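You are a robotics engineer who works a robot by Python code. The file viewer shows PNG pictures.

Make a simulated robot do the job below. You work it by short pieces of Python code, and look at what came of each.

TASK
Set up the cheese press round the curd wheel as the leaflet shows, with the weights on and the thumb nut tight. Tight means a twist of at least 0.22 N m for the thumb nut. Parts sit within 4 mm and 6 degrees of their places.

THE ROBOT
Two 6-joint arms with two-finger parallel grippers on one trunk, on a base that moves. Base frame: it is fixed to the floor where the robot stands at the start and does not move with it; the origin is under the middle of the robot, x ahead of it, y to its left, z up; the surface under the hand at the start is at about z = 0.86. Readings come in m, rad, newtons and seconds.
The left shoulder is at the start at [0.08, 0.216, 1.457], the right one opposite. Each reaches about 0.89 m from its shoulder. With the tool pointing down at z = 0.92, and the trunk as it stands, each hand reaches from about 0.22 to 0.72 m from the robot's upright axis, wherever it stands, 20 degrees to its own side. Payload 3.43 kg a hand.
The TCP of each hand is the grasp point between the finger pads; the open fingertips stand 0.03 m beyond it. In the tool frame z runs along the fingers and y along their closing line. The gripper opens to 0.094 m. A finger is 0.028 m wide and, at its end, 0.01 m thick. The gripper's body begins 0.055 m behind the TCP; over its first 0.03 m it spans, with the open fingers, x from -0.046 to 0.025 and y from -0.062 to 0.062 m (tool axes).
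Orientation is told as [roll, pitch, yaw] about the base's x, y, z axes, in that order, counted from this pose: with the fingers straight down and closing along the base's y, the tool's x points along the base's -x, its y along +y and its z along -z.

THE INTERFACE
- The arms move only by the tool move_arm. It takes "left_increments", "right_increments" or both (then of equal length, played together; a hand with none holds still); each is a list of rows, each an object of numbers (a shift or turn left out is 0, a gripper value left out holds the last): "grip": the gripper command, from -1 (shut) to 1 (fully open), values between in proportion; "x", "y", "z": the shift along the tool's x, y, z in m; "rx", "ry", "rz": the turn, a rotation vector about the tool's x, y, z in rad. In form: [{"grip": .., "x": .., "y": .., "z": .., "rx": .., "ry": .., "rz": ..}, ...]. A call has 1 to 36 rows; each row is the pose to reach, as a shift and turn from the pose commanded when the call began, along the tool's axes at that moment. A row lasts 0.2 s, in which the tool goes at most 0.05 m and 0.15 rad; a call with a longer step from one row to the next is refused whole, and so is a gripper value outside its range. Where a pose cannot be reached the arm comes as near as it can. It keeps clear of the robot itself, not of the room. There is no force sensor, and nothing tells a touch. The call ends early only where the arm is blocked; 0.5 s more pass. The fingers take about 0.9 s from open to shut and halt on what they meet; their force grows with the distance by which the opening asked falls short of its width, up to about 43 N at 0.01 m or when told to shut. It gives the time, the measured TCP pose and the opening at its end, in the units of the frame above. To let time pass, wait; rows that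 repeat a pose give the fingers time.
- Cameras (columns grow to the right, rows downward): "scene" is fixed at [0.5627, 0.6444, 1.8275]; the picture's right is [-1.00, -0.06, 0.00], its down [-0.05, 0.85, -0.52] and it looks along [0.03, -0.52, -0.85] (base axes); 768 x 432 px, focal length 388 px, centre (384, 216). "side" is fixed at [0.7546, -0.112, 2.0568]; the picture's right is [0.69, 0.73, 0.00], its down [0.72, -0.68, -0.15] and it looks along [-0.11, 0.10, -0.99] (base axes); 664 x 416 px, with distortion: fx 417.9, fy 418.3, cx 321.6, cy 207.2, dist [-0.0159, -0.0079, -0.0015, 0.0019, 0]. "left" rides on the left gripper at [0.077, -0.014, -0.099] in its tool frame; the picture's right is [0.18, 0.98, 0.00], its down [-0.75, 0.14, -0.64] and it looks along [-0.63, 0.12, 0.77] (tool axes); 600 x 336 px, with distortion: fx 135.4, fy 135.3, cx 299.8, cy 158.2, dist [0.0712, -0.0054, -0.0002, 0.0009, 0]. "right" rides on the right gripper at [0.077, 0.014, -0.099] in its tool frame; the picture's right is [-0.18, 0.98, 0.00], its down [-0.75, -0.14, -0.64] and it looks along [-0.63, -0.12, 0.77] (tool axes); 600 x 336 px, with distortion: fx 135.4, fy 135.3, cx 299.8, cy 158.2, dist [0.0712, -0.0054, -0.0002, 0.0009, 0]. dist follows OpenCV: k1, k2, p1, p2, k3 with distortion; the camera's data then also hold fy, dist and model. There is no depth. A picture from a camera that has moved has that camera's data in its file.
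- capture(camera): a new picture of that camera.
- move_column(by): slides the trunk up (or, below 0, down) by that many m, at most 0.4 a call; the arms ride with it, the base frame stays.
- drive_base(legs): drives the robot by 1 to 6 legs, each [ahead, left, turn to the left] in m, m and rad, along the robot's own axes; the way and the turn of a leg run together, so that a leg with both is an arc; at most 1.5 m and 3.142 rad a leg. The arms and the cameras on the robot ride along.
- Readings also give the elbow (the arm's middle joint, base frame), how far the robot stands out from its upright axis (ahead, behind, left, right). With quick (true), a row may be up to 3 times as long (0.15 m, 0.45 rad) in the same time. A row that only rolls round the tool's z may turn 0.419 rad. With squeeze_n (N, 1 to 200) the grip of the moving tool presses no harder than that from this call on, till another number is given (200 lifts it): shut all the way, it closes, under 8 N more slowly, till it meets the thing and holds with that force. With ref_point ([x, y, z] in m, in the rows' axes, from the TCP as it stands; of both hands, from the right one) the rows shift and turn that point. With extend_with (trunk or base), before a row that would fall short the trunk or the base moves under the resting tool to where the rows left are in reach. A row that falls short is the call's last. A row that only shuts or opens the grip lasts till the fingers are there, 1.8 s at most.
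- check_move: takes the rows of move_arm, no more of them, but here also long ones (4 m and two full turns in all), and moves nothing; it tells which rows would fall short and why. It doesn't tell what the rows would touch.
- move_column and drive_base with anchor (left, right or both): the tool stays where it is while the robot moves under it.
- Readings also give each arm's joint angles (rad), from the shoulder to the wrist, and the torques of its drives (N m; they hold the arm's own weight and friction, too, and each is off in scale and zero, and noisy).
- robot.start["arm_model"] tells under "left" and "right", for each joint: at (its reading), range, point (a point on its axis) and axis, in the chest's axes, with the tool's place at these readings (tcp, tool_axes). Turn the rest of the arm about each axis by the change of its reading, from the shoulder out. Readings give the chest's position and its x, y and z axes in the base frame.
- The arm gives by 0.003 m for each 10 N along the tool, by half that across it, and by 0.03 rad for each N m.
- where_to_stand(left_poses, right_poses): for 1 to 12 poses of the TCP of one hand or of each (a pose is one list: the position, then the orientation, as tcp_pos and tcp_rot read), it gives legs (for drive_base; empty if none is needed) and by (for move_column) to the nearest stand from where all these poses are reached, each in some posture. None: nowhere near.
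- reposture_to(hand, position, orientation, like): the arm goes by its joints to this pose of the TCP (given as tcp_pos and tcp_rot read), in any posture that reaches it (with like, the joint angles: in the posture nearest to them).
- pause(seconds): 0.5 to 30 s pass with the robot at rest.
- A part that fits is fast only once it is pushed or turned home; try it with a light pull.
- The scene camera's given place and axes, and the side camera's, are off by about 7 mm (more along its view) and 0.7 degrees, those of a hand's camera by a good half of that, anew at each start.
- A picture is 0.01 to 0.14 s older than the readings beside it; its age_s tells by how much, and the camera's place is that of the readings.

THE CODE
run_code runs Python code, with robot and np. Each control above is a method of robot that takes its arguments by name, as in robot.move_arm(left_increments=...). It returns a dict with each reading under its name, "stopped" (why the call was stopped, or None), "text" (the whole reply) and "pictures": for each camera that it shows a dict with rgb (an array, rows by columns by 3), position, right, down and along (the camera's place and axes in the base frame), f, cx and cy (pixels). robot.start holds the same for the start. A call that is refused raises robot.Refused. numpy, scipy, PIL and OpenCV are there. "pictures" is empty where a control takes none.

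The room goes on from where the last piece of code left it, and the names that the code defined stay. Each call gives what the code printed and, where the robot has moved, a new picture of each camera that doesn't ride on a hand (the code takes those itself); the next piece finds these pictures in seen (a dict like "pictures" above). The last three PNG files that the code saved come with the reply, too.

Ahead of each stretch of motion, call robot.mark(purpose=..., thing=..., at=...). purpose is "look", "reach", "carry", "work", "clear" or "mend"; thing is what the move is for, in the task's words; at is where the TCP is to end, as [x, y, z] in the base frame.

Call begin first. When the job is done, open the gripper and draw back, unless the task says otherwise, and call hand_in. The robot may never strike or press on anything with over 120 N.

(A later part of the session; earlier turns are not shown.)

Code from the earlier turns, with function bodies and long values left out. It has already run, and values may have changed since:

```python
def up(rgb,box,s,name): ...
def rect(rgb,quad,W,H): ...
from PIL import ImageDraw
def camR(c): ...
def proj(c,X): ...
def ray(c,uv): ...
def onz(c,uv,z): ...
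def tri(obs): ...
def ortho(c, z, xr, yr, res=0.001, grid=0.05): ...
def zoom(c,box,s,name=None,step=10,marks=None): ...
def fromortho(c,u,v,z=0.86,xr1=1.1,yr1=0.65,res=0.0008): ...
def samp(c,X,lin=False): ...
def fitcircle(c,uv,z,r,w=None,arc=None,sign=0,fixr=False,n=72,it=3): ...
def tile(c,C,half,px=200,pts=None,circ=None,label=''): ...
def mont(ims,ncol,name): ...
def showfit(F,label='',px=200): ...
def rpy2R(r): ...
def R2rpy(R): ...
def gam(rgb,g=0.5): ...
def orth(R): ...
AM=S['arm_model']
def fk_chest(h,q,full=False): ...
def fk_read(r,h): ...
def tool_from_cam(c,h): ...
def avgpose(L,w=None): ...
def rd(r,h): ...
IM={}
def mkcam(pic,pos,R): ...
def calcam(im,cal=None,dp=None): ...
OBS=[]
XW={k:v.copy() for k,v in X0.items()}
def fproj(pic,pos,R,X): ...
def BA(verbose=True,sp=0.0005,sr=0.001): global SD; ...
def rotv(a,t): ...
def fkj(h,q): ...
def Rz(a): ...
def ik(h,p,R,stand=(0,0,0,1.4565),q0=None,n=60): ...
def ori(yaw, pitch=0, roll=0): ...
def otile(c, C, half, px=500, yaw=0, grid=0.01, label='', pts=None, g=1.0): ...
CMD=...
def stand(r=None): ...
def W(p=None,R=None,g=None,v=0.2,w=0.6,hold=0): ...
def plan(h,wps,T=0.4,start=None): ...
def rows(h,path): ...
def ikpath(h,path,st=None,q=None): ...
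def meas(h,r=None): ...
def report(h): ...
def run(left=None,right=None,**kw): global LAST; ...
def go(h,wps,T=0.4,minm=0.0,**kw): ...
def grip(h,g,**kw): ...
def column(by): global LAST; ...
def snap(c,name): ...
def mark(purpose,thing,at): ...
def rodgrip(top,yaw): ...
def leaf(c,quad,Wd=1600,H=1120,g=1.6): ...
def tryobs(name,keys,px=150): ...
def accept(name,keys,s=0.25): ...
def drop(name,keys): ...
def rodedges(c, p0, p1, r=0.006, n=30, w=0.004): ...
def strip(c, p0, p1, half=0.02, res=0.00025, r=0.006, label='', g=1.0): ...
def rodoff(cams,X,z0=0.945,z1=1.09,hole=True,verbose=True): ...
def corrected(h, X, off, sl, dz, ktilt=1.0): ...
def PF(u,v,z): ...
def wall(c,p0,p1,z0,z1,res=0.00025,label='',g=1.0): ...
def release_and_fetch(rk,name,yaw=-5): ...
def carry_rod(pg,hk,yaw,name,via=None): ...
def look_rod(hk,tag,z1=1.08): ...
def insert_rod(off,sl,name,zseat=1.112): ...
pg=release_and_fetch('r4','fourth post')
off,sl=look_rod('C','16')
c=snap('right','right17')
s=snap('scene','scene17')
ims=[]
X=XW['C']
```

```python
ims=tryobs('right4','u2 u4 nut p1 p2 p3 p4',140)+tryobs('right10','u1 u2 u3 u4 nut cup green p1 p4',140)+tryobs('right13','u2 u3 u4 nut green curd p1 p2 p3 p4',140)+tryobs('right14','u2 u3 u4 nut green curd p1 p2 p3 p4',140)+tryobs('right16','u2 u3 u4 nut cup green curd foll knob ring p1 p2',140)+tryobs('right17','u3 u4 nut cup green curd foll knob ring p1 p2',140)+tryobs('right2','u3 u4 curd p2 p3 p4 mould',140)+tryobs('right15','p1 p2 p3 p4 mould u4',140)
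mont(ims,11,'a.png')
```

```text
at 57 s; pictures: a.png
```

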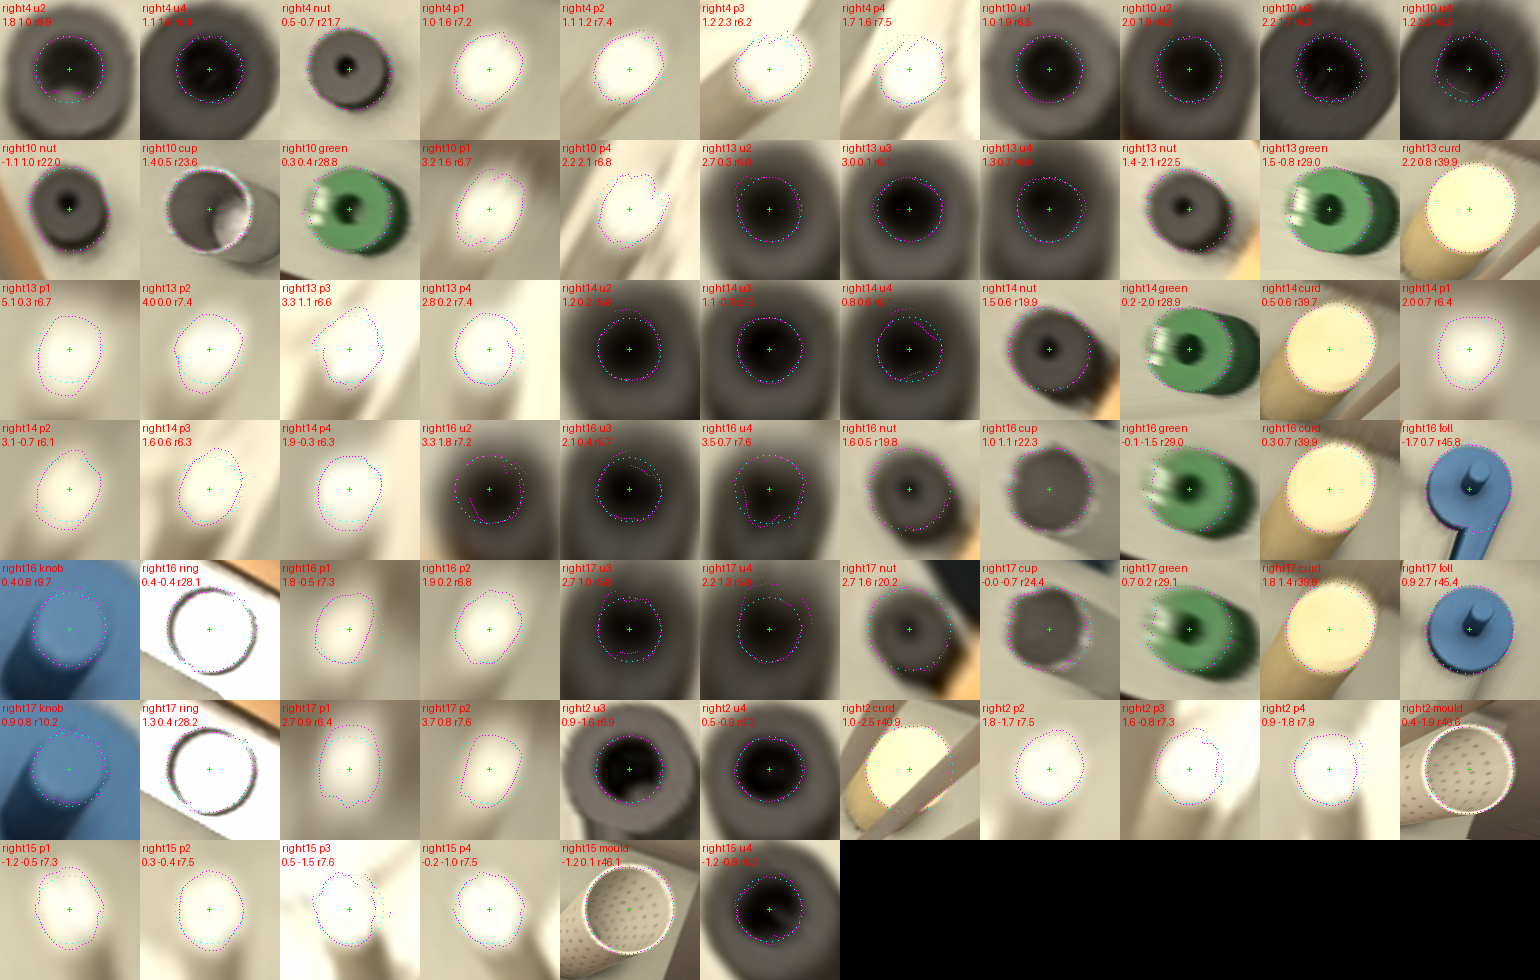

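```python
accept('right4','u2 u4 p1 p2 p3',0.3); accept('right10','u1 u2 u3 u4 cup green p1',0.3); accept('right13','u2 u3 u4 green curd p1 p2 p4',0.3); accept('right14','u2 u3 u4 nut green curd p1 p2 p4',0.3)
accept('right16','u3 nut green curd knob ring p2',0.3); accept('right17','u3 nut cup green curd knob ring p2',0.3); accept('right2','u3 u4 p2 p3 p4 mould',0.3); accept('right15','p1 p2 p4 mould u4',0.3)
for n,k in (('right4','A'),('right10','D'),('right13','B'),('right16','C')):
    c=calcam(IM[n]); X=XW[k]; az=np.degrees(np.arctan2(*(c['position']-X)[1::-1]))
    F=fitcircle(c,X,X[2],0.0063,sign=1,arc=(az-105,az+105),w=0.003,fixr=True); OBS.append((n,k,F['uv'],0.5))
o=BA()
for k in XW: print(k,XW[k],SD[k]*1e3)
def box(x,y,z,st=0.004):
    g=[np.linspace(a,b,max(2,int(np.ceil((b-a)/st))+1)) for a,b in (x,y,z)]
    G=np.stack(np.meshgrid(*g,indexing='ij'),-1); m=np.zeros(G.shape[:3],bool); m[[0,-1]]=1;m[:,[0,-1]]=1;m[:,:,[0,-1]]=1
    return G[m]
def cyl(r,z,st=0.004):
    a=np.linspace(0,2*np.pi,int(2*np.pi*r/st),endpoint=False); return np.array([[r*np.cos(t),r*np.sin(t),zz] for t in a for zz in np.arange(z[0],z[1]+1e-6,st)])
def handboxes(h,g):
    sy=1 if h=='right' else -1; a=g/2; B=[]
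    for s in (-1,1):
        B+=[((-.014,.014),sorted((s*a,s*(a+.011))),(.008,.03)),((-.014,.014),sorted((s*a,s*(a+.02))),(-.04,.008)),((-.018,.018),sorted((s*a,s*(a+.024))),(-.062,-.04))]
    B+=[((-.023,.023),(-.048,.048),(-.074,-.054)),((-.025,.025),(-.055,.055),(-.1,-.072)),((-.047,-.023),(-.017,.017),(-.097,-.066))]
    B+=[((.072,.102),(sy*.016-.016,sy*.016+.016),(-.125,-.093)),((.035,.08),(sy*.01-.014,sy*.01+.014),(-.137,-.112))]
    return B
_HP={}
def handpts(h,g):
    key=(h,round(g,3))
    if key not in _HP:
        u=np.random.RandomState(0).normal(size=(500,3)); u/=np.linalg.norm(u,axis=1,keepdims=True)
        _HP[key]=np.vstack([box(*b) for b in handboxes(h,g)]+[cyl(.039,(-.14,-.098)),cyl(.034,(-.19,-.14)),u*.043+[0,0,-.205]])
    return _HP[key]
def drawhand(c,h,pose,g,bx,s):
    im=zoom(c,bx,s); d=ImageDraw.Draw(im); p,R=pose; T=lambda X:(proj(c,p+np.array(X)@R.T)-bx[:2]+.5)*s
    import itertools
    for b in handboxes(h,g):
        Cn=np.array(list(itertools.product(*b))); uv=T(Cn)
        for i in range(8):
            for j in range(i):
                if bin(i^j).count('1')==1 and np.isfinite(uv[[i,j]]).all(): d.line([*uv[i],*uv[j]],fill=(255,255,0))
    for r,z in ((.039,-.1),(.039,-.14),(.043,-.205)):
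        for q in T(cyl(r,(z,z))):
            if np.isfinite(q).all(): d.point(tuple(q),fill=(0,255,0))
    return im
mont([drawhand(calcam(IM['scene1']),'right',IM['right1']['tool'],0.028,(335,5,425,115),8),drawhand(calcam(IM['side1']),'left',IM['left1']['tool'],0.079,(335,0,425,80),8)],2,'a.png')
drawhand(calcam(IM['right17']),'left',meas('left'),0.079,(430,70,600,270),5).save('b.png')
```

```text
left0 rms 0.23 
left1 rms 0.14 
right0 rms 0.13 
right1 rms 0.16 
right10 rms 0.14 
right13 rms 0.12 
right14 rms 0.07 
right15 rms 0.11 
right16 rms 0.11 
right17 rms 0.13 
right2 rms 0.09 
right4 rms 0.10 
scene0 rms 0.15 
scene1 rms 0.22 
side0 rms 0.21 mould(-0.7,-0.2)
left gripper rms 0.36
right gripper rms 0.58
side [ 3.2843 -1.9091  4.1699  2.7892 -4.0325  1.2571] +- [2.9459 2.683  1.6414 2.8502 1.9011 1.2075]
scene [ 6.0746 -5.5883 -2.431  -5.3652  6.5113  1.7837] +- [2.3707 1.5731 2.6411 2.0671 2.1056 1.4512]
left [-1.1942 -1.8827  5.14    2.8129 -0.8998 -4.4911] +- [0.4115 0.2057 0.7567 1.5613 1.0425 0.9185]
right [ 2.4289  3.1119 -0.1611 -3.1753  0.5674  3.8228] +- [0.439  0.2073 0.7321 1.4666 1.0172 0.7213]
A [0.6824 0.1119 0.9169] [0.6963 0.5053 0.8721]
B [ 0.5993 -0.0363  0.9169] [0.5686 0.3556 0.8543]
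C [0.4808 0.0303 0.9169] [0.4995 0.3579 0.8436]
D [0.5637 0.1785 0.9169] [0.6191 0.4323 0.8705]
b1 [ 0.5234 -0.317   0.8735] [0.6867 0.6387 1.0468]
b2 [ 0.4225 -0.454   0.8736] [0.6764 0.8857 1.059 ]
b3 [ 0.3129 -0.3726  0.8735] [0.8938 0.9738 1.0615]
b4 [ 0.4142 -0.2361  0.8736] [0.5658 0.5182 1.0399]
green [0.5698 0.4721 0.8728] [0.7431 0.7792 1.0917]
red [ 0.6045 -0.369   0.8737] [0.9438 1.1458 1.4842]
black [ 0.4309 -0.084   0.8901] [0.5551 0.4838 0.9365]
nut [0.7086 0.213  0.8733] [0.8634 0.6343 1.1899]
u1 [0.5809 0.2549 0.8823] [0.6757 0.5301 0.9286]
u2 [0.7294 0.0522 0.8823] [0.7152 0.4321 0.932 ]
u3 [ 0.7108 -0.0777  0.8823] [0.6636 0.3856 0.9229]
u4 [ 0.7772 -0.0902  0.8822] [0.7199 0.4105 0.9241]
cup [0.5247 0.321  0.9019] [0.6285 0.5553 1.0562]
orange [ 0.5552 -0.5005  0.9186] [0.8101 1.0239 1.2278]
mould [ 0.6946 -0.4551  0.9441] [0.7793 1.1077 1.2059]
curd [ 0.7885 -0.3179  0.9043] [0.9022 0.6983 1.1215]
foll [ 0.5722 -0.1413  0.8696] [0.6493 0.7269 1.0851]
knob [ 0.5719 -0.1412  0.8956] [0.6517 0.5242 0.9541]
ring [0.471  0.1337 0.8705] [0.5742 0.4876 1.1211]
p1 [ 0.9161 -0.1607  0.8899] [1.0449 0.5829 1.0134]
p2 [ 0.8715 -0.2435  0.8899] [0.9368 0.5922 1.0071]
p3 [ 0.7885 -0.1984  0.8899] [0.8068 0.5683 1.0093]
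p4 [ 0.8332 -0.1161  0.8899] [0.9041 0.5107 1.011 ]
r1 [ 0.7147 -0.1635  1.0941] [0.8731 0.6291 0.9015]
r2 [ 0.7015 -0.2017  1.0941] [0.8562 0.6715 0.9021]
r3 [ 0.688  -0.2395  1.0941] [0.8226 0.7236 0.9022]
r4 [ 0.6741 -0.2767  1.0942] [0.7853 0.7904 0.9027]
drain [ 0.8522 -0.1824  0.8712] [1.5255 1.6318 1.9377]
at 57 s; pictures: a.png, b.png
```

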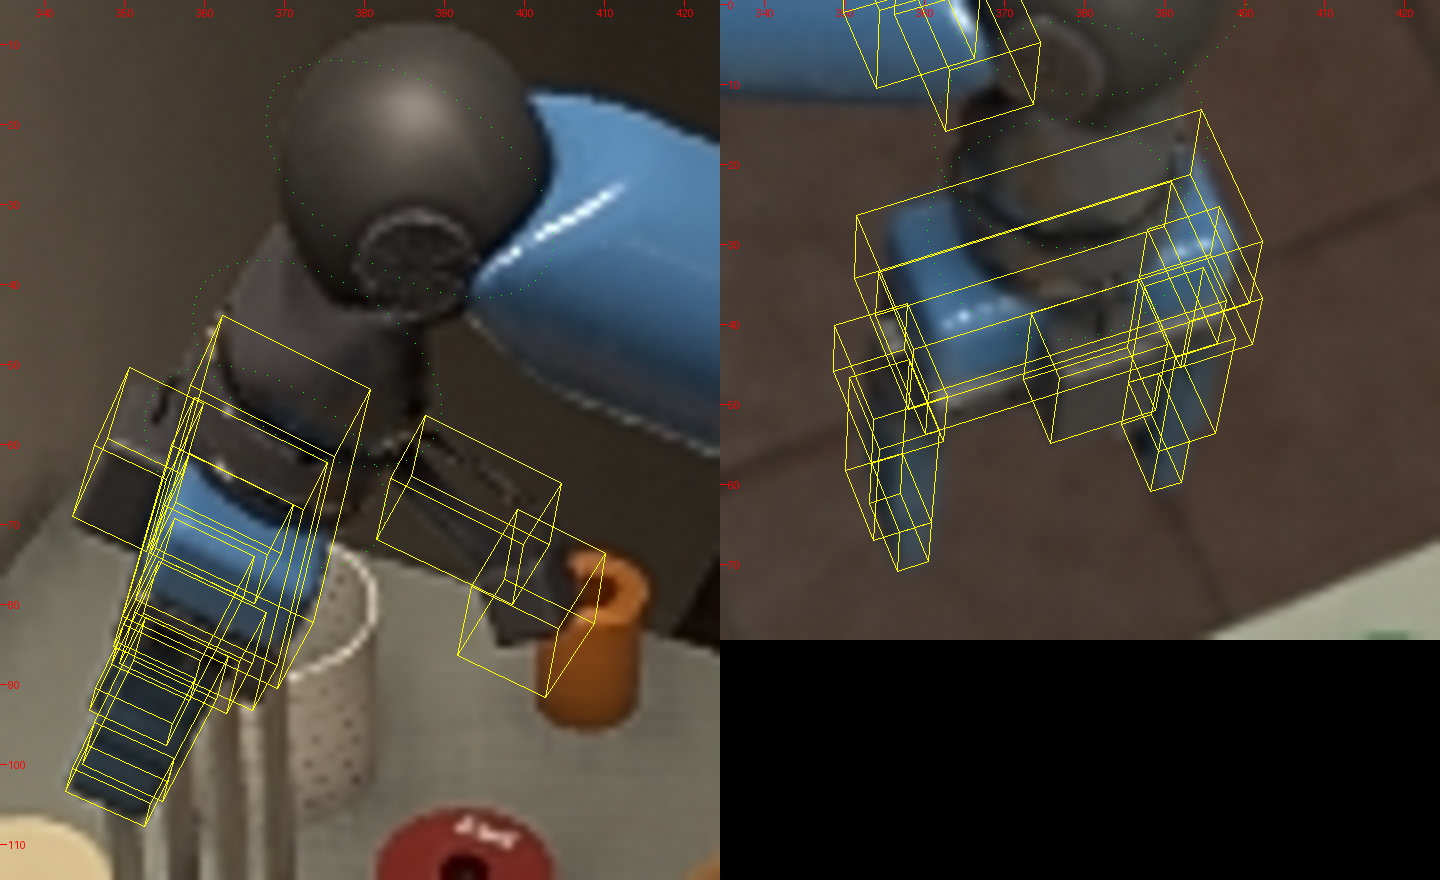

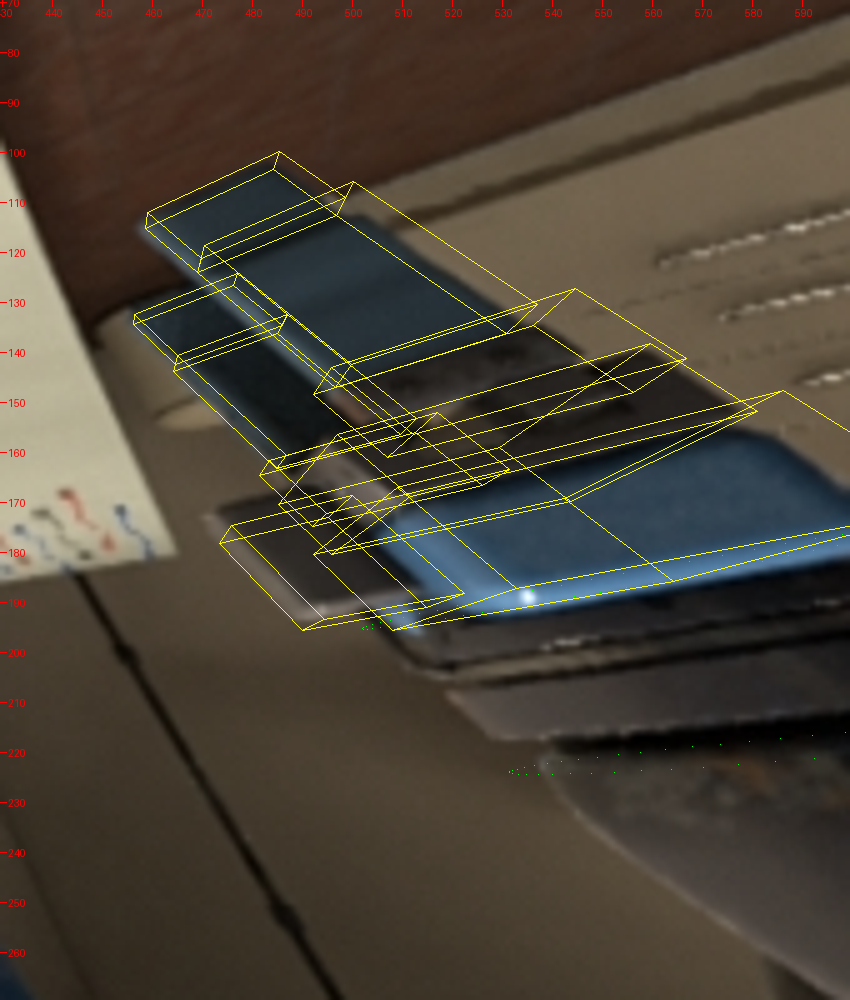

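```python
l1=calcam(IM['left1'])
zoom(gam(l1['rgb'],0.6),(0,0,600,130),3,'a.png',step=20)
s=calcam(IM['scene17']); d=calcam(IM['side17'])
mont([zoom(gam(s['rgb'],0.6),(440,0,768,400),3,step=20)],1,'b.png')
zoom(gam(calcam(IM['side1'])['rgb'],0.6),(60,0,340,230),4,'c.png',step=20)
```

```text
at 57 s; pictures: a.png, b.png, c.png
```

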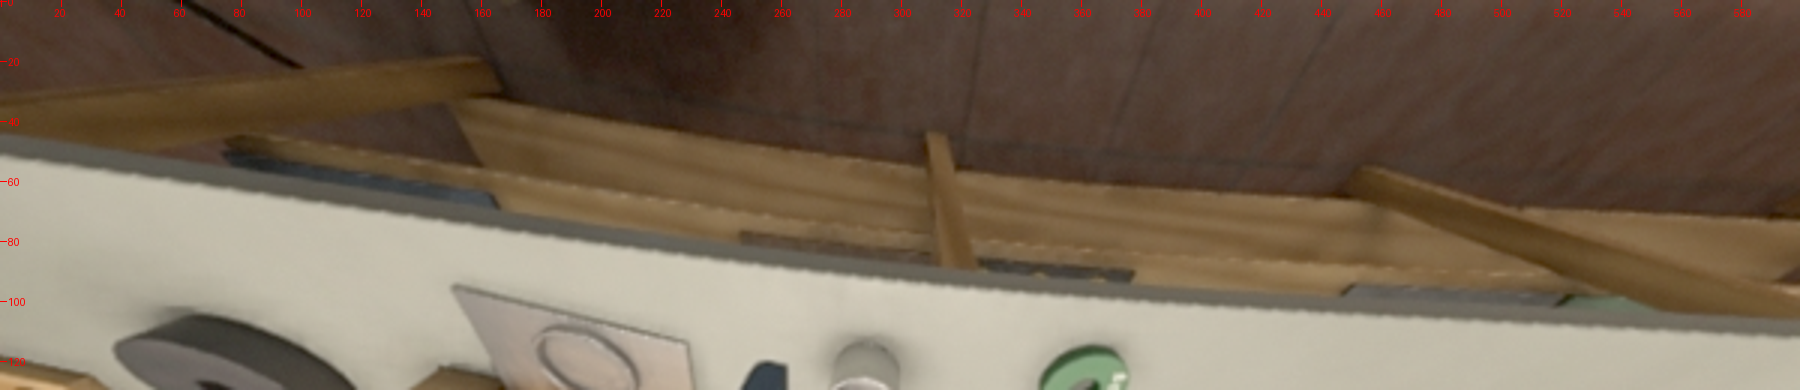

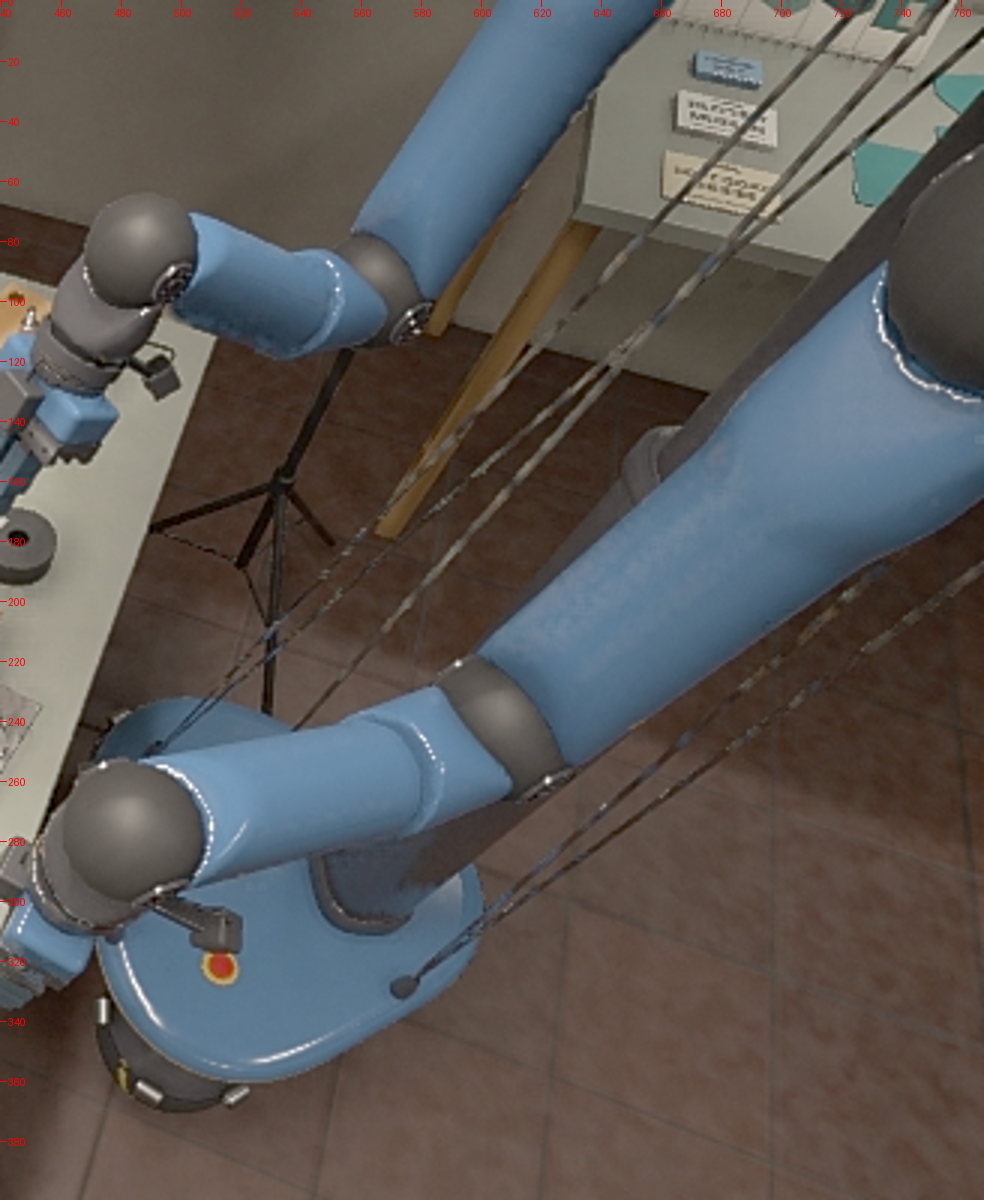

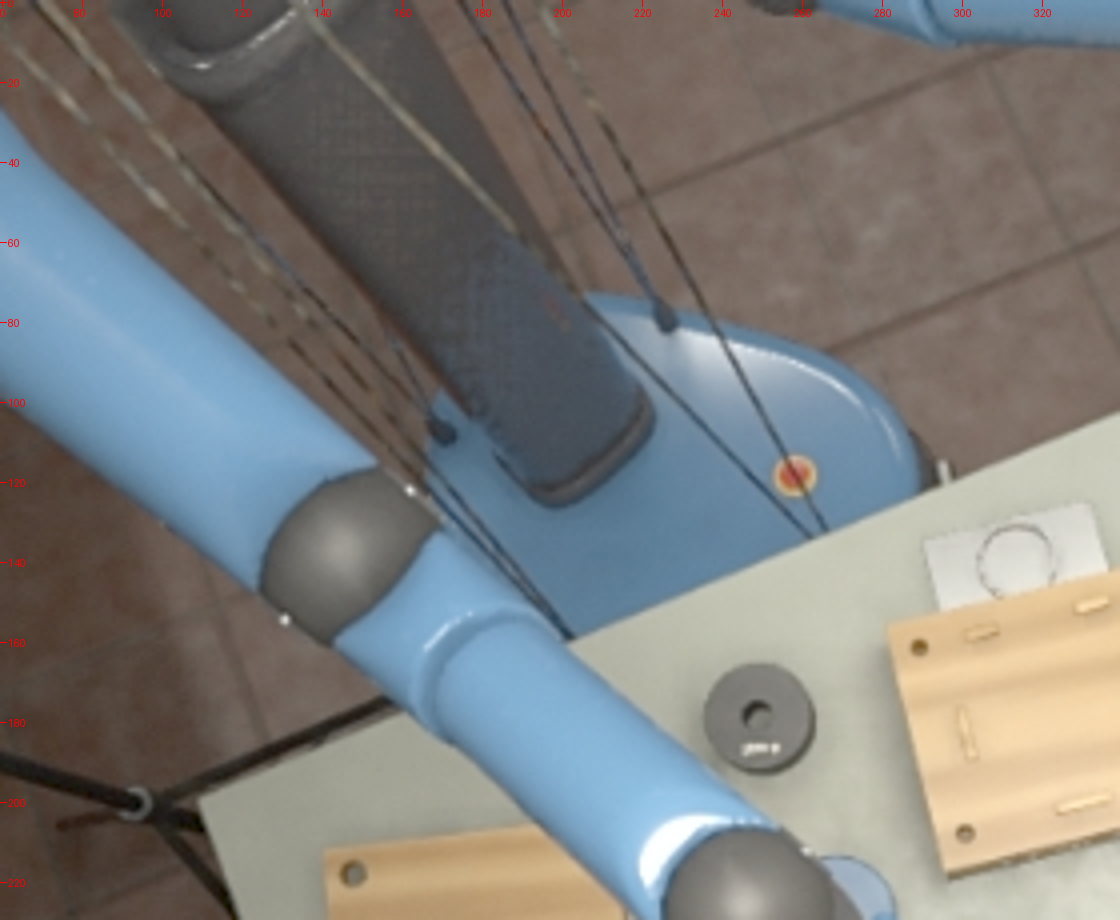

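```python
Nn=np.array([np.cos(np.radians(-19.7)),np.sin(np.radians(-19.7))]); Tt=np.array([-Nn[1],Nn[0]])
def nt(X): return np.round([X[:2]@Nn,X[:2]@Tt],3)
for n,uv in dict(leg1a=(160,18.5),leg1b=(166,30),leg2a=(308,44),leg2b=(314.5,44),leg3=(455,55.5)).items(): X=onz(l1,uv,0); print(n,X,nt(X))
for z in (0.1,0.15,0.2,0.3,0.4,0.5): print(z,[nt(onz(l1,uv,z)) for uv in ((165,33),(305,55),(445,66))],[nt(onz(l1,uv,z)) for uv in ((80,45),(305,77),(510,91))])
s0=calcam(IM['scene1'])
for uv in ((512,111),(402,430)): X=onz(s0,uv,0.861); print('edge',X,nt(X))
for z in (0.0,0.22):
    mont([ortho(cc,z,(-0.45,0.65),(-0.8,0.6),0.0015,0.1) for cc in (s0,calcam(IM['side1']))],2,'a.png' if z==0 else 'b.png')
ortho(l1,0,(-0.1,0.9),(-0.8,1.2),0.002,0.1).save('c.png')
```

```text
leg1a [ 0.2526 -0.4059  0.    ] [ 0.375 -0.297]
leg1b [ 0.2946 -0.4194  0.    ] [ 0.419 -0.296]
leg2a [0.5388 0.3784 0.    ] [0.38  0.538]
leg2b [0.5491 0.4175 0.    ] [0.376 0.578]
leg3 [0.8516 1.2486 0.    ] [0.381 1.463]
0.1 [array([ 0.413, -0.238]), array([0.414, 0.523]), array([0.415, 1.367])] [array([ 0.534, -0.727]), array([0.526, 0.537]), array([0.53 , 1.881])]
0.15 [array([ 0.403, -0.203]), array([0.404, 0.521]), array([0.405, 1.325])] [array([ 0.518, -0.668]), array([0.511, 0.534]), array([0.514, 1.813])]
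0.2 [array([ 0.393, -0.167]), array([0.394, 0.52 ]), array([0.395, 1.282])] [array([ 0.502, -0.608]), array([0.495, 0.532]), array([0.498, 1.745])]
0.3 [array([ 0.373, -0.095]), array([0.374, 0.517]), array([0.375, 1.196])] [array([ 0.471, -0.489]), array([0.464, 0.528]), array([0.467, 1.609])]
0.4 [array([ 0.353, -0.024]), array([0.354, 0.514]), array([0.354, 1.111])] [array([ 0.439, -0.369]), array([0.433, 0.524]), array([0.436, 1.474])]
0.5 [array([0.334, 0.048]), array([0.334, 0.511]), array([0.334, 1.025])] [array([ 0.407, -0.25 ]), array([0.402, 0.52 ]), array([0.404, 1.338])]
edge [ 0.187  -0.4187  0.861 ] [ 0.317 -0.331]
edge [0.5371 0.5864 0.861 ] [0.308 0.733]
at 57 s; pictures: a.png, b.png, c.png
```

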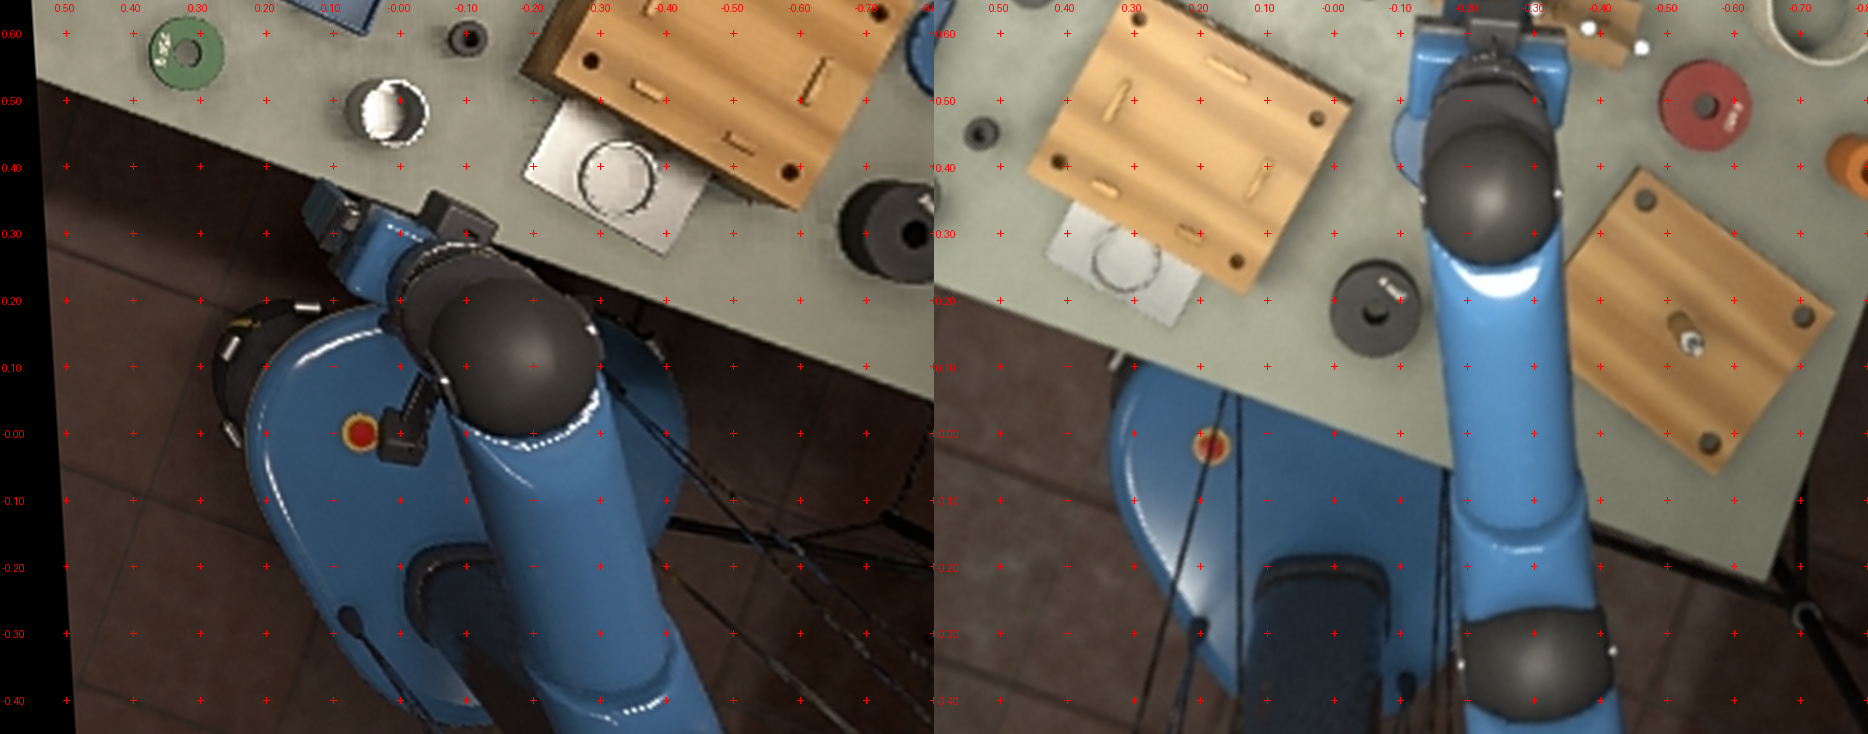

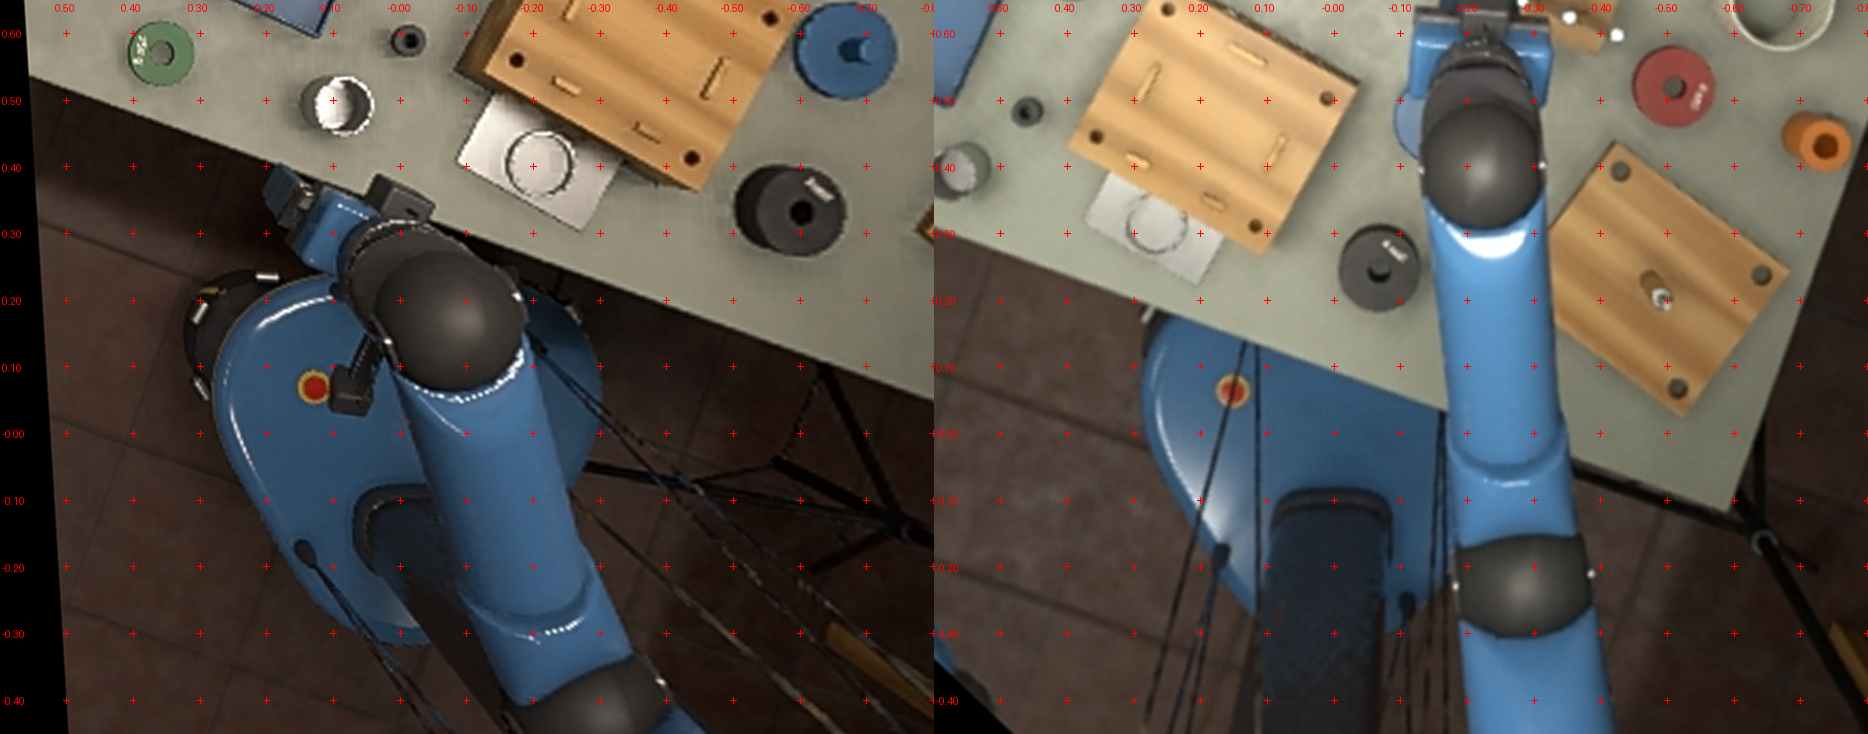

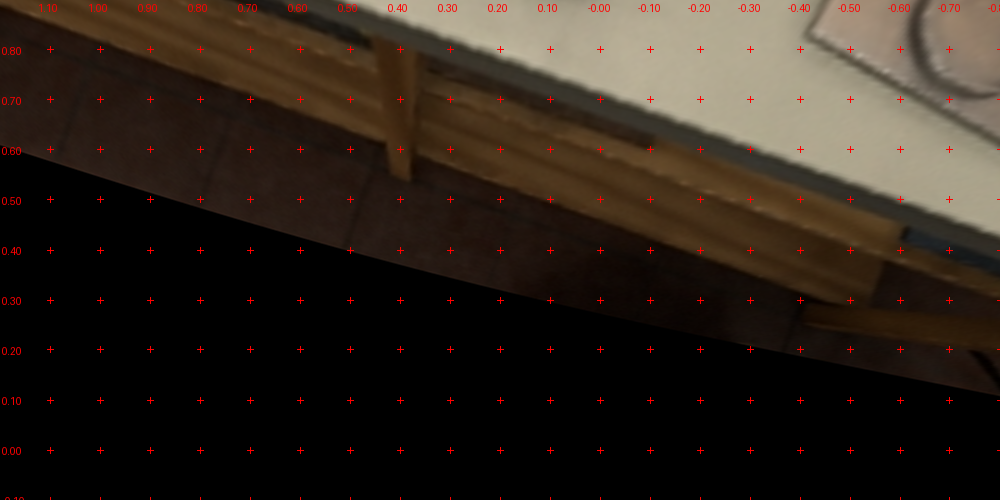

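```python
DC=np.mean([XW[k] for k in ('p1','p2','p3','p4')],0)
a=XW['p1']+XW['p2']-XW['p3']-XW['p4']; b=XW['p1']+XW['p4']-XW['p2']-XW['p3']
DY=np.degrees(np.arctan2(a[1],a[0])+np.arctan2(b[1],b[0])-np.pi/2)/2; print(DC,DY,np.linalg.norm(a)/2,np.linalg.norm(b)/2)
mont([otile(calcam(IM[n]),np.array([DC[0],DC[1],0.867]),0.08,480,DY,label=n,g=2.0) for n in ('side1','scene1','right4','right10','right13','right15')],3,'a.png')
TC=np.array([0.6658,0.3635,0.875])
mont([otile(calcam(IM[n]),TC+[0.018,-0.008,0],0.1,500,-24.7,label=n,g=0.8) for n in ('side1','scene1','right4','right10','right13','left1')],3,'b.png')
ims=[]
for n,k,r in (('right4','p3',.006),('right10','p4',.006),('right13','p2',.006),('right10','u3',.0095),('right13','u2',.0095),('left0','u1',.0095),('left1','u1',.0095),('right0','u2',.0095)):
    X=XW[k]; ims.append(strip(calcam(IM[n]),[X[0],X[1],0.91],[X[0],X[1],0.845],half=0.02,res=0.0002,r=r,label=n+k,g=2 if k[0]=='p' else .6))
for n,k,r in (('right10','cup',.024),('left1','cup',.024),('right13','curd',.04),('right16','knob',.01),('left0','knob',.01),('right0','orange',.022),('right0','black',.038),('right13','nut',.02)):
    X=XW[k]; ims.append(strip(calcam(IM[n]),[X[0],X[1],0.94],[X[0],X[1],0.82],half=0.05,res=0.0005,r=r,label=n+k,g=.7))
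mont(ims,8,'c.png')
```

```text
[ 0.8523 -0.1797  0.8899] -28.41064726627311 0.0943127609715911 0.09387143230345411
at 57 s; pictures: a.png, b.png, c.png
```

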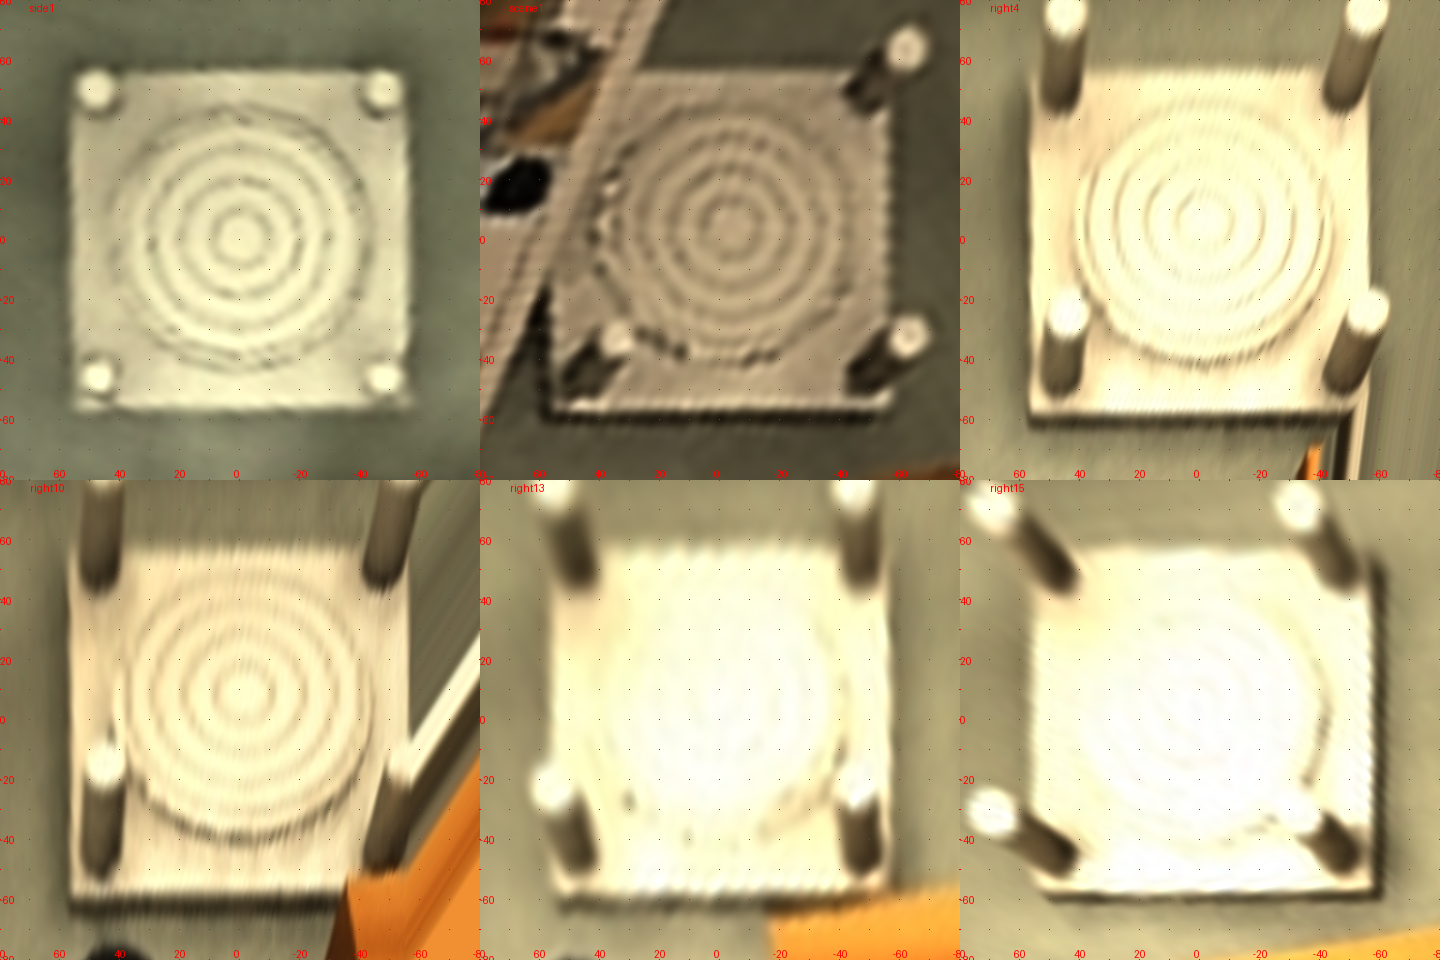

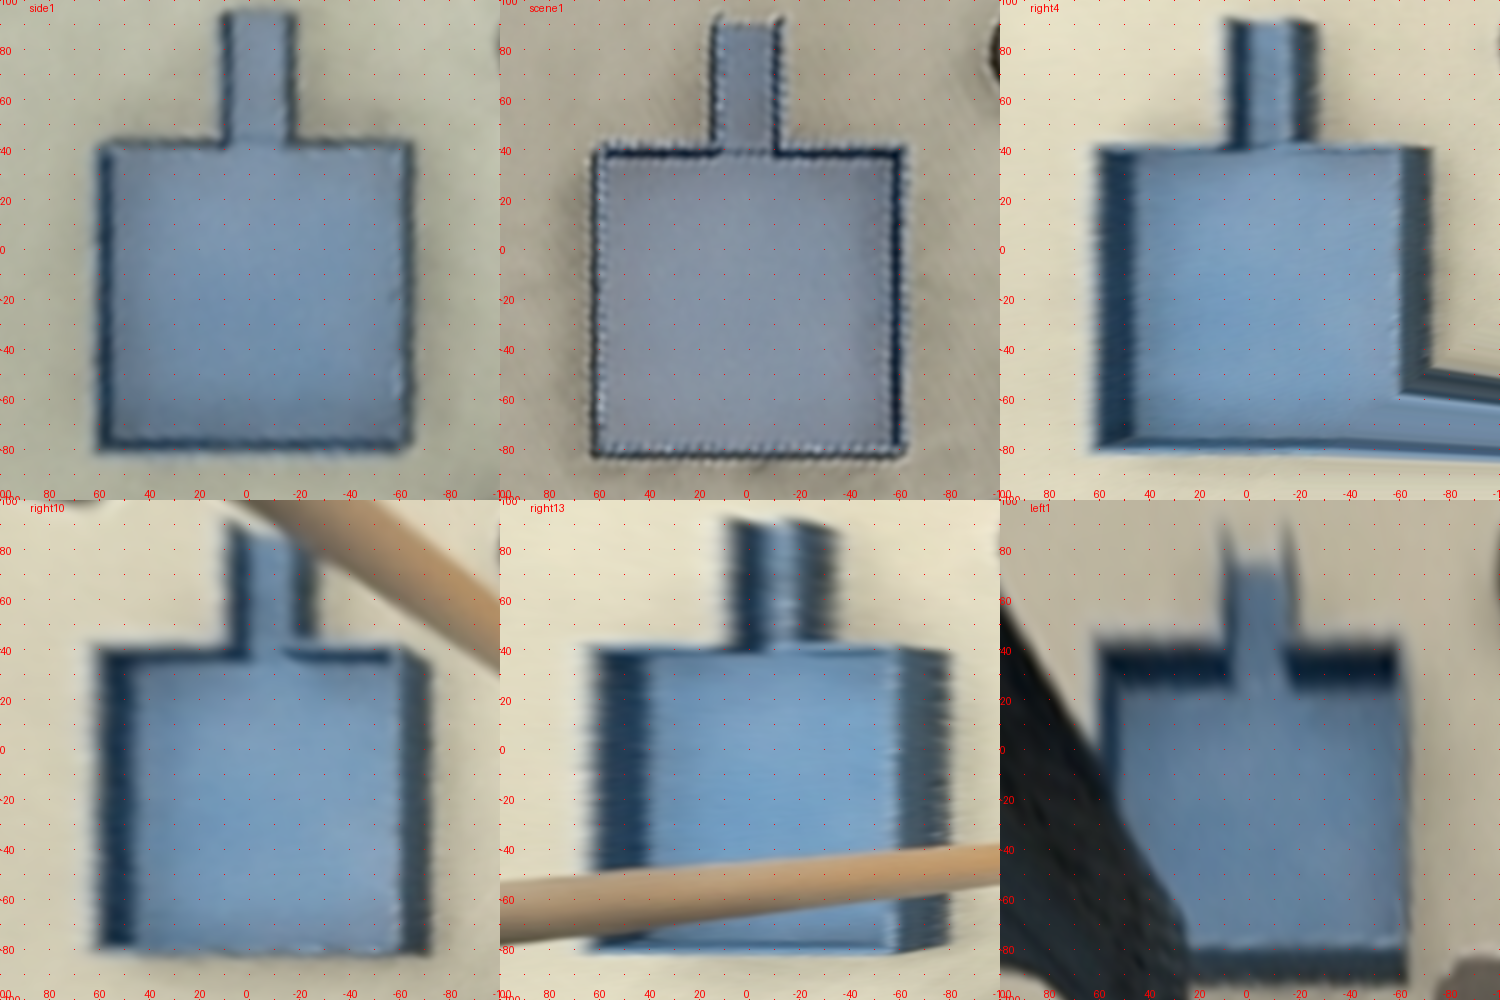

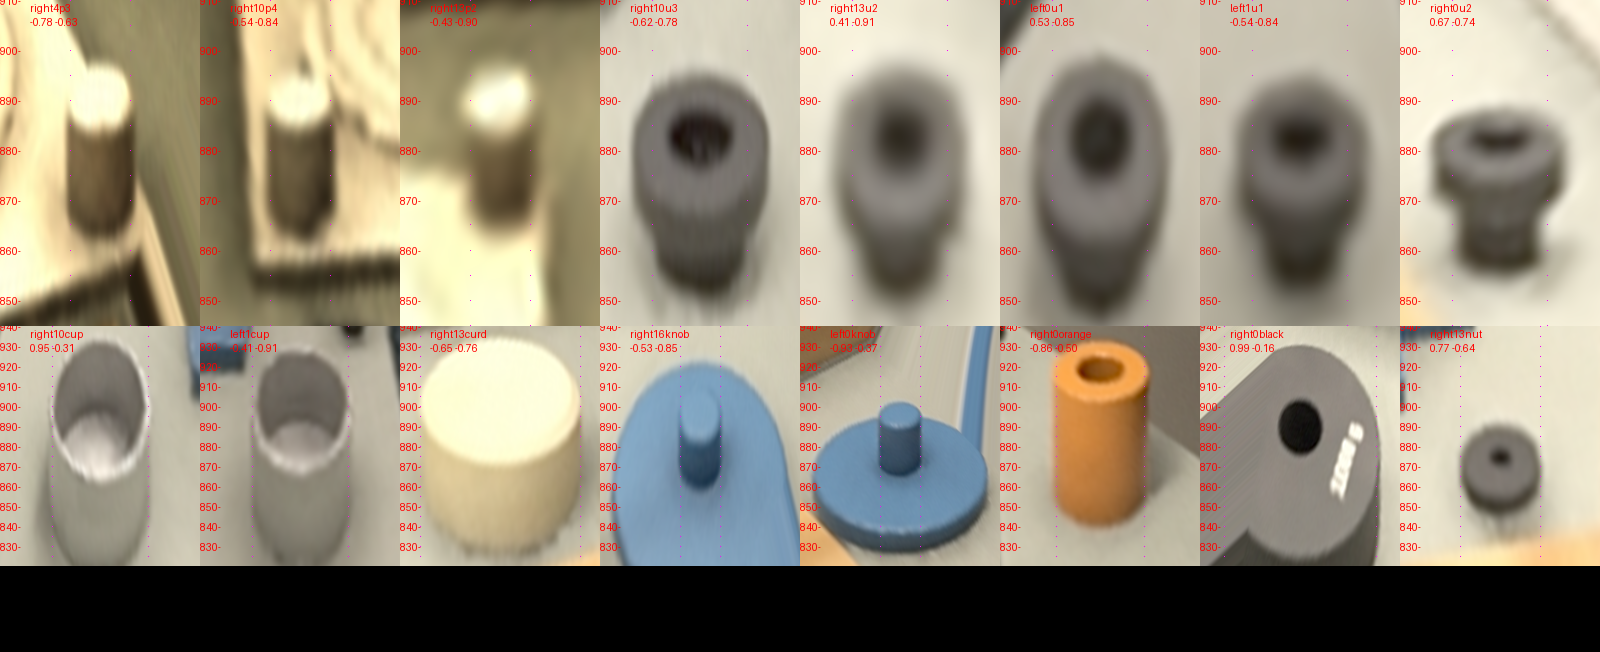

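```python
O=np.mean([XW[k] for k in 'ABCD'],0)
uu=(XW['A']+XW['B']-XW['C']-XW['D']); vv=(XW['A']+XW['D']-XW['B']-XW['C'])
PY=np.degrees(np.arctan2(uu[1],uu[0])+np.arctan2(vv[1],vv[0])-np.pi/2)/2
PYr=np.radians(PY); U=np.array([np.cos(PYr),np.sin(PYr),0]); V=np.array([-np.sin(PYr),np.cos(PYr),0]); print(O,PY)
sc,sd_=calcam(IM['scene0']),calcam(IM['side0'])
LF=[tri([(sc,a),(sd_,b)])[0] for a,b in (((139.1,251.9),(560,243.5)),((270.9,121.5),(384,299)),((332.5,203.5),(354.5,240)),((237.5,325.9),(492,199)))]; print(np.array(LF))
BC=np.mean([XW[k] for k in ('b1','b2','b3','b4')],0); a=XW['b1']+XW['b2']-XW['b3']-XW['b4']; b=XW['b1']+XW['b4']-XW['b2']-XW['b3']
BY=np.degrees(np.arctan2(a[1],a[0])+np.arctan2(b[1],b[0])-np.pi/2)/2; print('board',BC,BY,np.linalg.norm(a)/2,np.linalg.norm(b)/2)
ZT=0.861
def Cy(c,r,z0,z1): return ('c',np.array(c[:2]),r,z0,z1)
def Bx(c,yaw,hu,hv,z0,z1): return ('b',np.array(c[:2]),yaw,hu,hv,z0,z1)
OB={'post'+k:Cy(XW[k],.006,.917,1.118) for k in 'ABCD'}
OB.update(table=Bx((0.62*Nn+0.6*Tt),-19.7,0.31,0.93,0.8,ZT),base=Bx(O,PY,.089,.105,ZT,.917),rack=Bx((0.6946,-0.2204),-19.7,.03,.085,ZT,.905),
 curd=Cy(XW['curd'],.04,ZT,.905),mould=Cy(XW['mould'],.048,ZT,.945),orange=Cy(XW['orange'],.023,ZT,.919),red=Cy(XW['red'],.039,ZT,.874),black=Cy(XW['black'],.039,ZT,.89),green=Cy(XW['green'],.03,ZT,.873),
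 foll=Cy(XW['foll'],.044,ZT,.87),knob=Cy(XW['knob'],.01,ZT,.896),nut=Cy(XW['nut'],.02,ZT,.874),cup=Cy(XW['cup'],.025,ZT,.903),board=Bx(BC,BY,.089,.105,ZT,.874),spindle=Cy(BC,.01,ZT,.95),
 tray=Bx((0.6663,0.3641),-24.5,.061,.061,ZT,.875),drain=Bx(DC,DY,.056,.056,ZT,.868),disc=Cy(DC,.042,ZT,.872))
for k in ('u1','u2','u3','u4'): OB[k]=Cy(XW[k],.014,ZT,.883)
for k in ('p1','p2','p3','p4'): OB[k]=Cy(XW[k],.0065,ZT,.89)
lc=(LF[0]+LF[1])/2; la=LF[0]-LF[1]; LY=np.degrees(np.arctan2(la[1],la[0]))-90
for i in range(6): OB['leaf%d'%i]=Bx(lc,LY,0.095*(1-i/6),np.linalg.norm(la)/2+.005,ZT,ZT+(lc[2]-ZT)*(i+1)/6)
def sdf(o,X):
    if o[0]=='c': d=np.stack([np.hypot(X[:,0]-o[1][0],X[:,1]-o[1][1])-o[2],np.maximum(o[3]-X[:,2],X[:,2]-o[4])],1)
    else:
        l=(X[:,:2]-o[1])@Rz(np.radians(o[2]))[:2,:2]; d=np.stack([abs(l[:,0])-o[3],abs(l[:,1])-o[4],np.maximum(o[5]-X[:,2],X[:,2]-o[6])],1)
    return np.linalg.norm(np.maximum(d,0),axis=1)+np.minimum(d.max(1),0)
def clear(h,p,R,g,skip=(),held=None,q=None,st=None,only=None,all_=False):
    X=p+handpts(h,g)@R.T; out={}
    if q is not None:
        ps=fkj(h,q)[3]; C=Rz(st[2]); ps=ps@C.T+[st[0],st[1],st[3]]; t=np.linspace(0,1,30)[:,None]; FA=ps[2]+(ps[4]-ps[2])*t
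    for k,o in OB.items():
        if k in skip or (only and not k.startswith(only)): continue
        if k!='table' and np.linalg.norm(o[1]-p[:2])>0.5: continue
        d=sdf(o,X).min()
        if q is not None: d=min(d,sdf(o,FA).min()-0.052)
        out[k]=d
        if held is not None: out['held-'+k]=sdf(o,p+held@R.T).min()
    if all_: return out
    k=min(out,key=out.get); return out[k],k
S1=(0.095,0,0,1.46)
def seed(h,p,R,st):
    sh=np.array([st[0],st[1]])+Rz(st[2])[:2,:2]@[0.08,0.2156*(1 if h=='left' else -1)]
    az=np.arctan2(p[1]-sh[1],p[0]-sh[0])-st[2]; yaw=np.arctan2(-R[0,1],R[1,1])-st[2]; dq=(yaw-az+np.pi)%(2*np.pi)-np.pi
    q=np.array(AM[h]['at']); q[0]=az if h=='left' else -az; q[6]=dq; return q
def ik2(h,p,R,st): return ik(h,p,R,st,seed(h,p,R,st))
def peggrip(top,yaw,pit,depth=0.018):
    R=ori(yaw,pit); low=0.014*abs(np.sin(np.radians(pit)))
    return np.array(top)-[0,0,depth-low]-R[:,2]*0.03+R[:,0]*0,R
res=[]
for h in ('right','left'):
  for pk,(a,b) in dict(p3=(-1,-1),p4=(-1,1),p2=(1,-1)).items():
    for rot in (0,90,-90,180):
      d=Rz(np.radians(rot))@[a*.047,b*.047,0]; tp=PF(d[0],d[1],0.949)
      for yaw in range(-180,180,10):
        for pit in (-40,-30,-20,-10,0,10,20,30,40):
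            p,R=peggrip(XW[pk],yaw,pit)
            sh=np.array([0.175,.216 if h=='left' else -.216,1.44])
            if np.linalg.norm(p-0.205*R[:,2]-sh)>0.685: continue
            p2,R2=peggrip(tp,yaw+rot+PY-DY,pit)
            c2=min(clear(h,p2+[0,0,dz],R2,0.026,only='post')[0] for dz in (0,0.03))
            if c2<0.006: continue
            q2,m2=ik2(h,p2+[0,0,.03],R2,S1); q1,m1=ik2(h,p,R,S1)
            if m2<0 or m1<-0.1: continue
            c3=clear(h,p2,R2,0.026,only='post',q=ik2(h,p2,R2,S1)[0],st=S1)[0]
            res.append((round(min(c2,c3),4),h,pk,rot,yaw,pit,round(m1,2),round(m2,2)))
res.sort(reverse=True)
for r in res[:45]: print(r)
```

```text
[0.5815 0.0711 0.9169] -29.27887082920957
[[ 1.0875  0.3175  1.1238]
 [ 0.8994 -0.0562  1.1266]
 [ 0.7641  0.0144  0.8741]
 [ 0.9527  0.3863  0.8695]]
board [ 0.4183 -0.3449  0.8736] -36.50806716147805 0.1362397466756705 0.1700874308610722
(np.float64(0.0114), 'right', 'p4', 0, 20, 40, np.float64(0.51), np.float64(0.77))
(np.float64(0.0095), 'right', 'p4', 0, 20, 30, np.float64(0.35), np.float64(0.59))
(np.float64(0.0084), 'right', 'p4', 0, 10, 40, np.float64(0.54), np.float64(0.69))
(np.float64(0.0004), 'right', 'p4', 0, 30, 40, np.float64(0.43), np.float64(0.79))
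(np.float64(-0.0054), 'right', 'p4', 0, 30, 30, np.float64(0.26), np.float64(0.63))
(np.float64(-0.013), 'right', 'p2', 90, 10, 40, np.float64(0.13), np.float64(0.45))
at 57 s; pictures: none, as the robot has not moved
```

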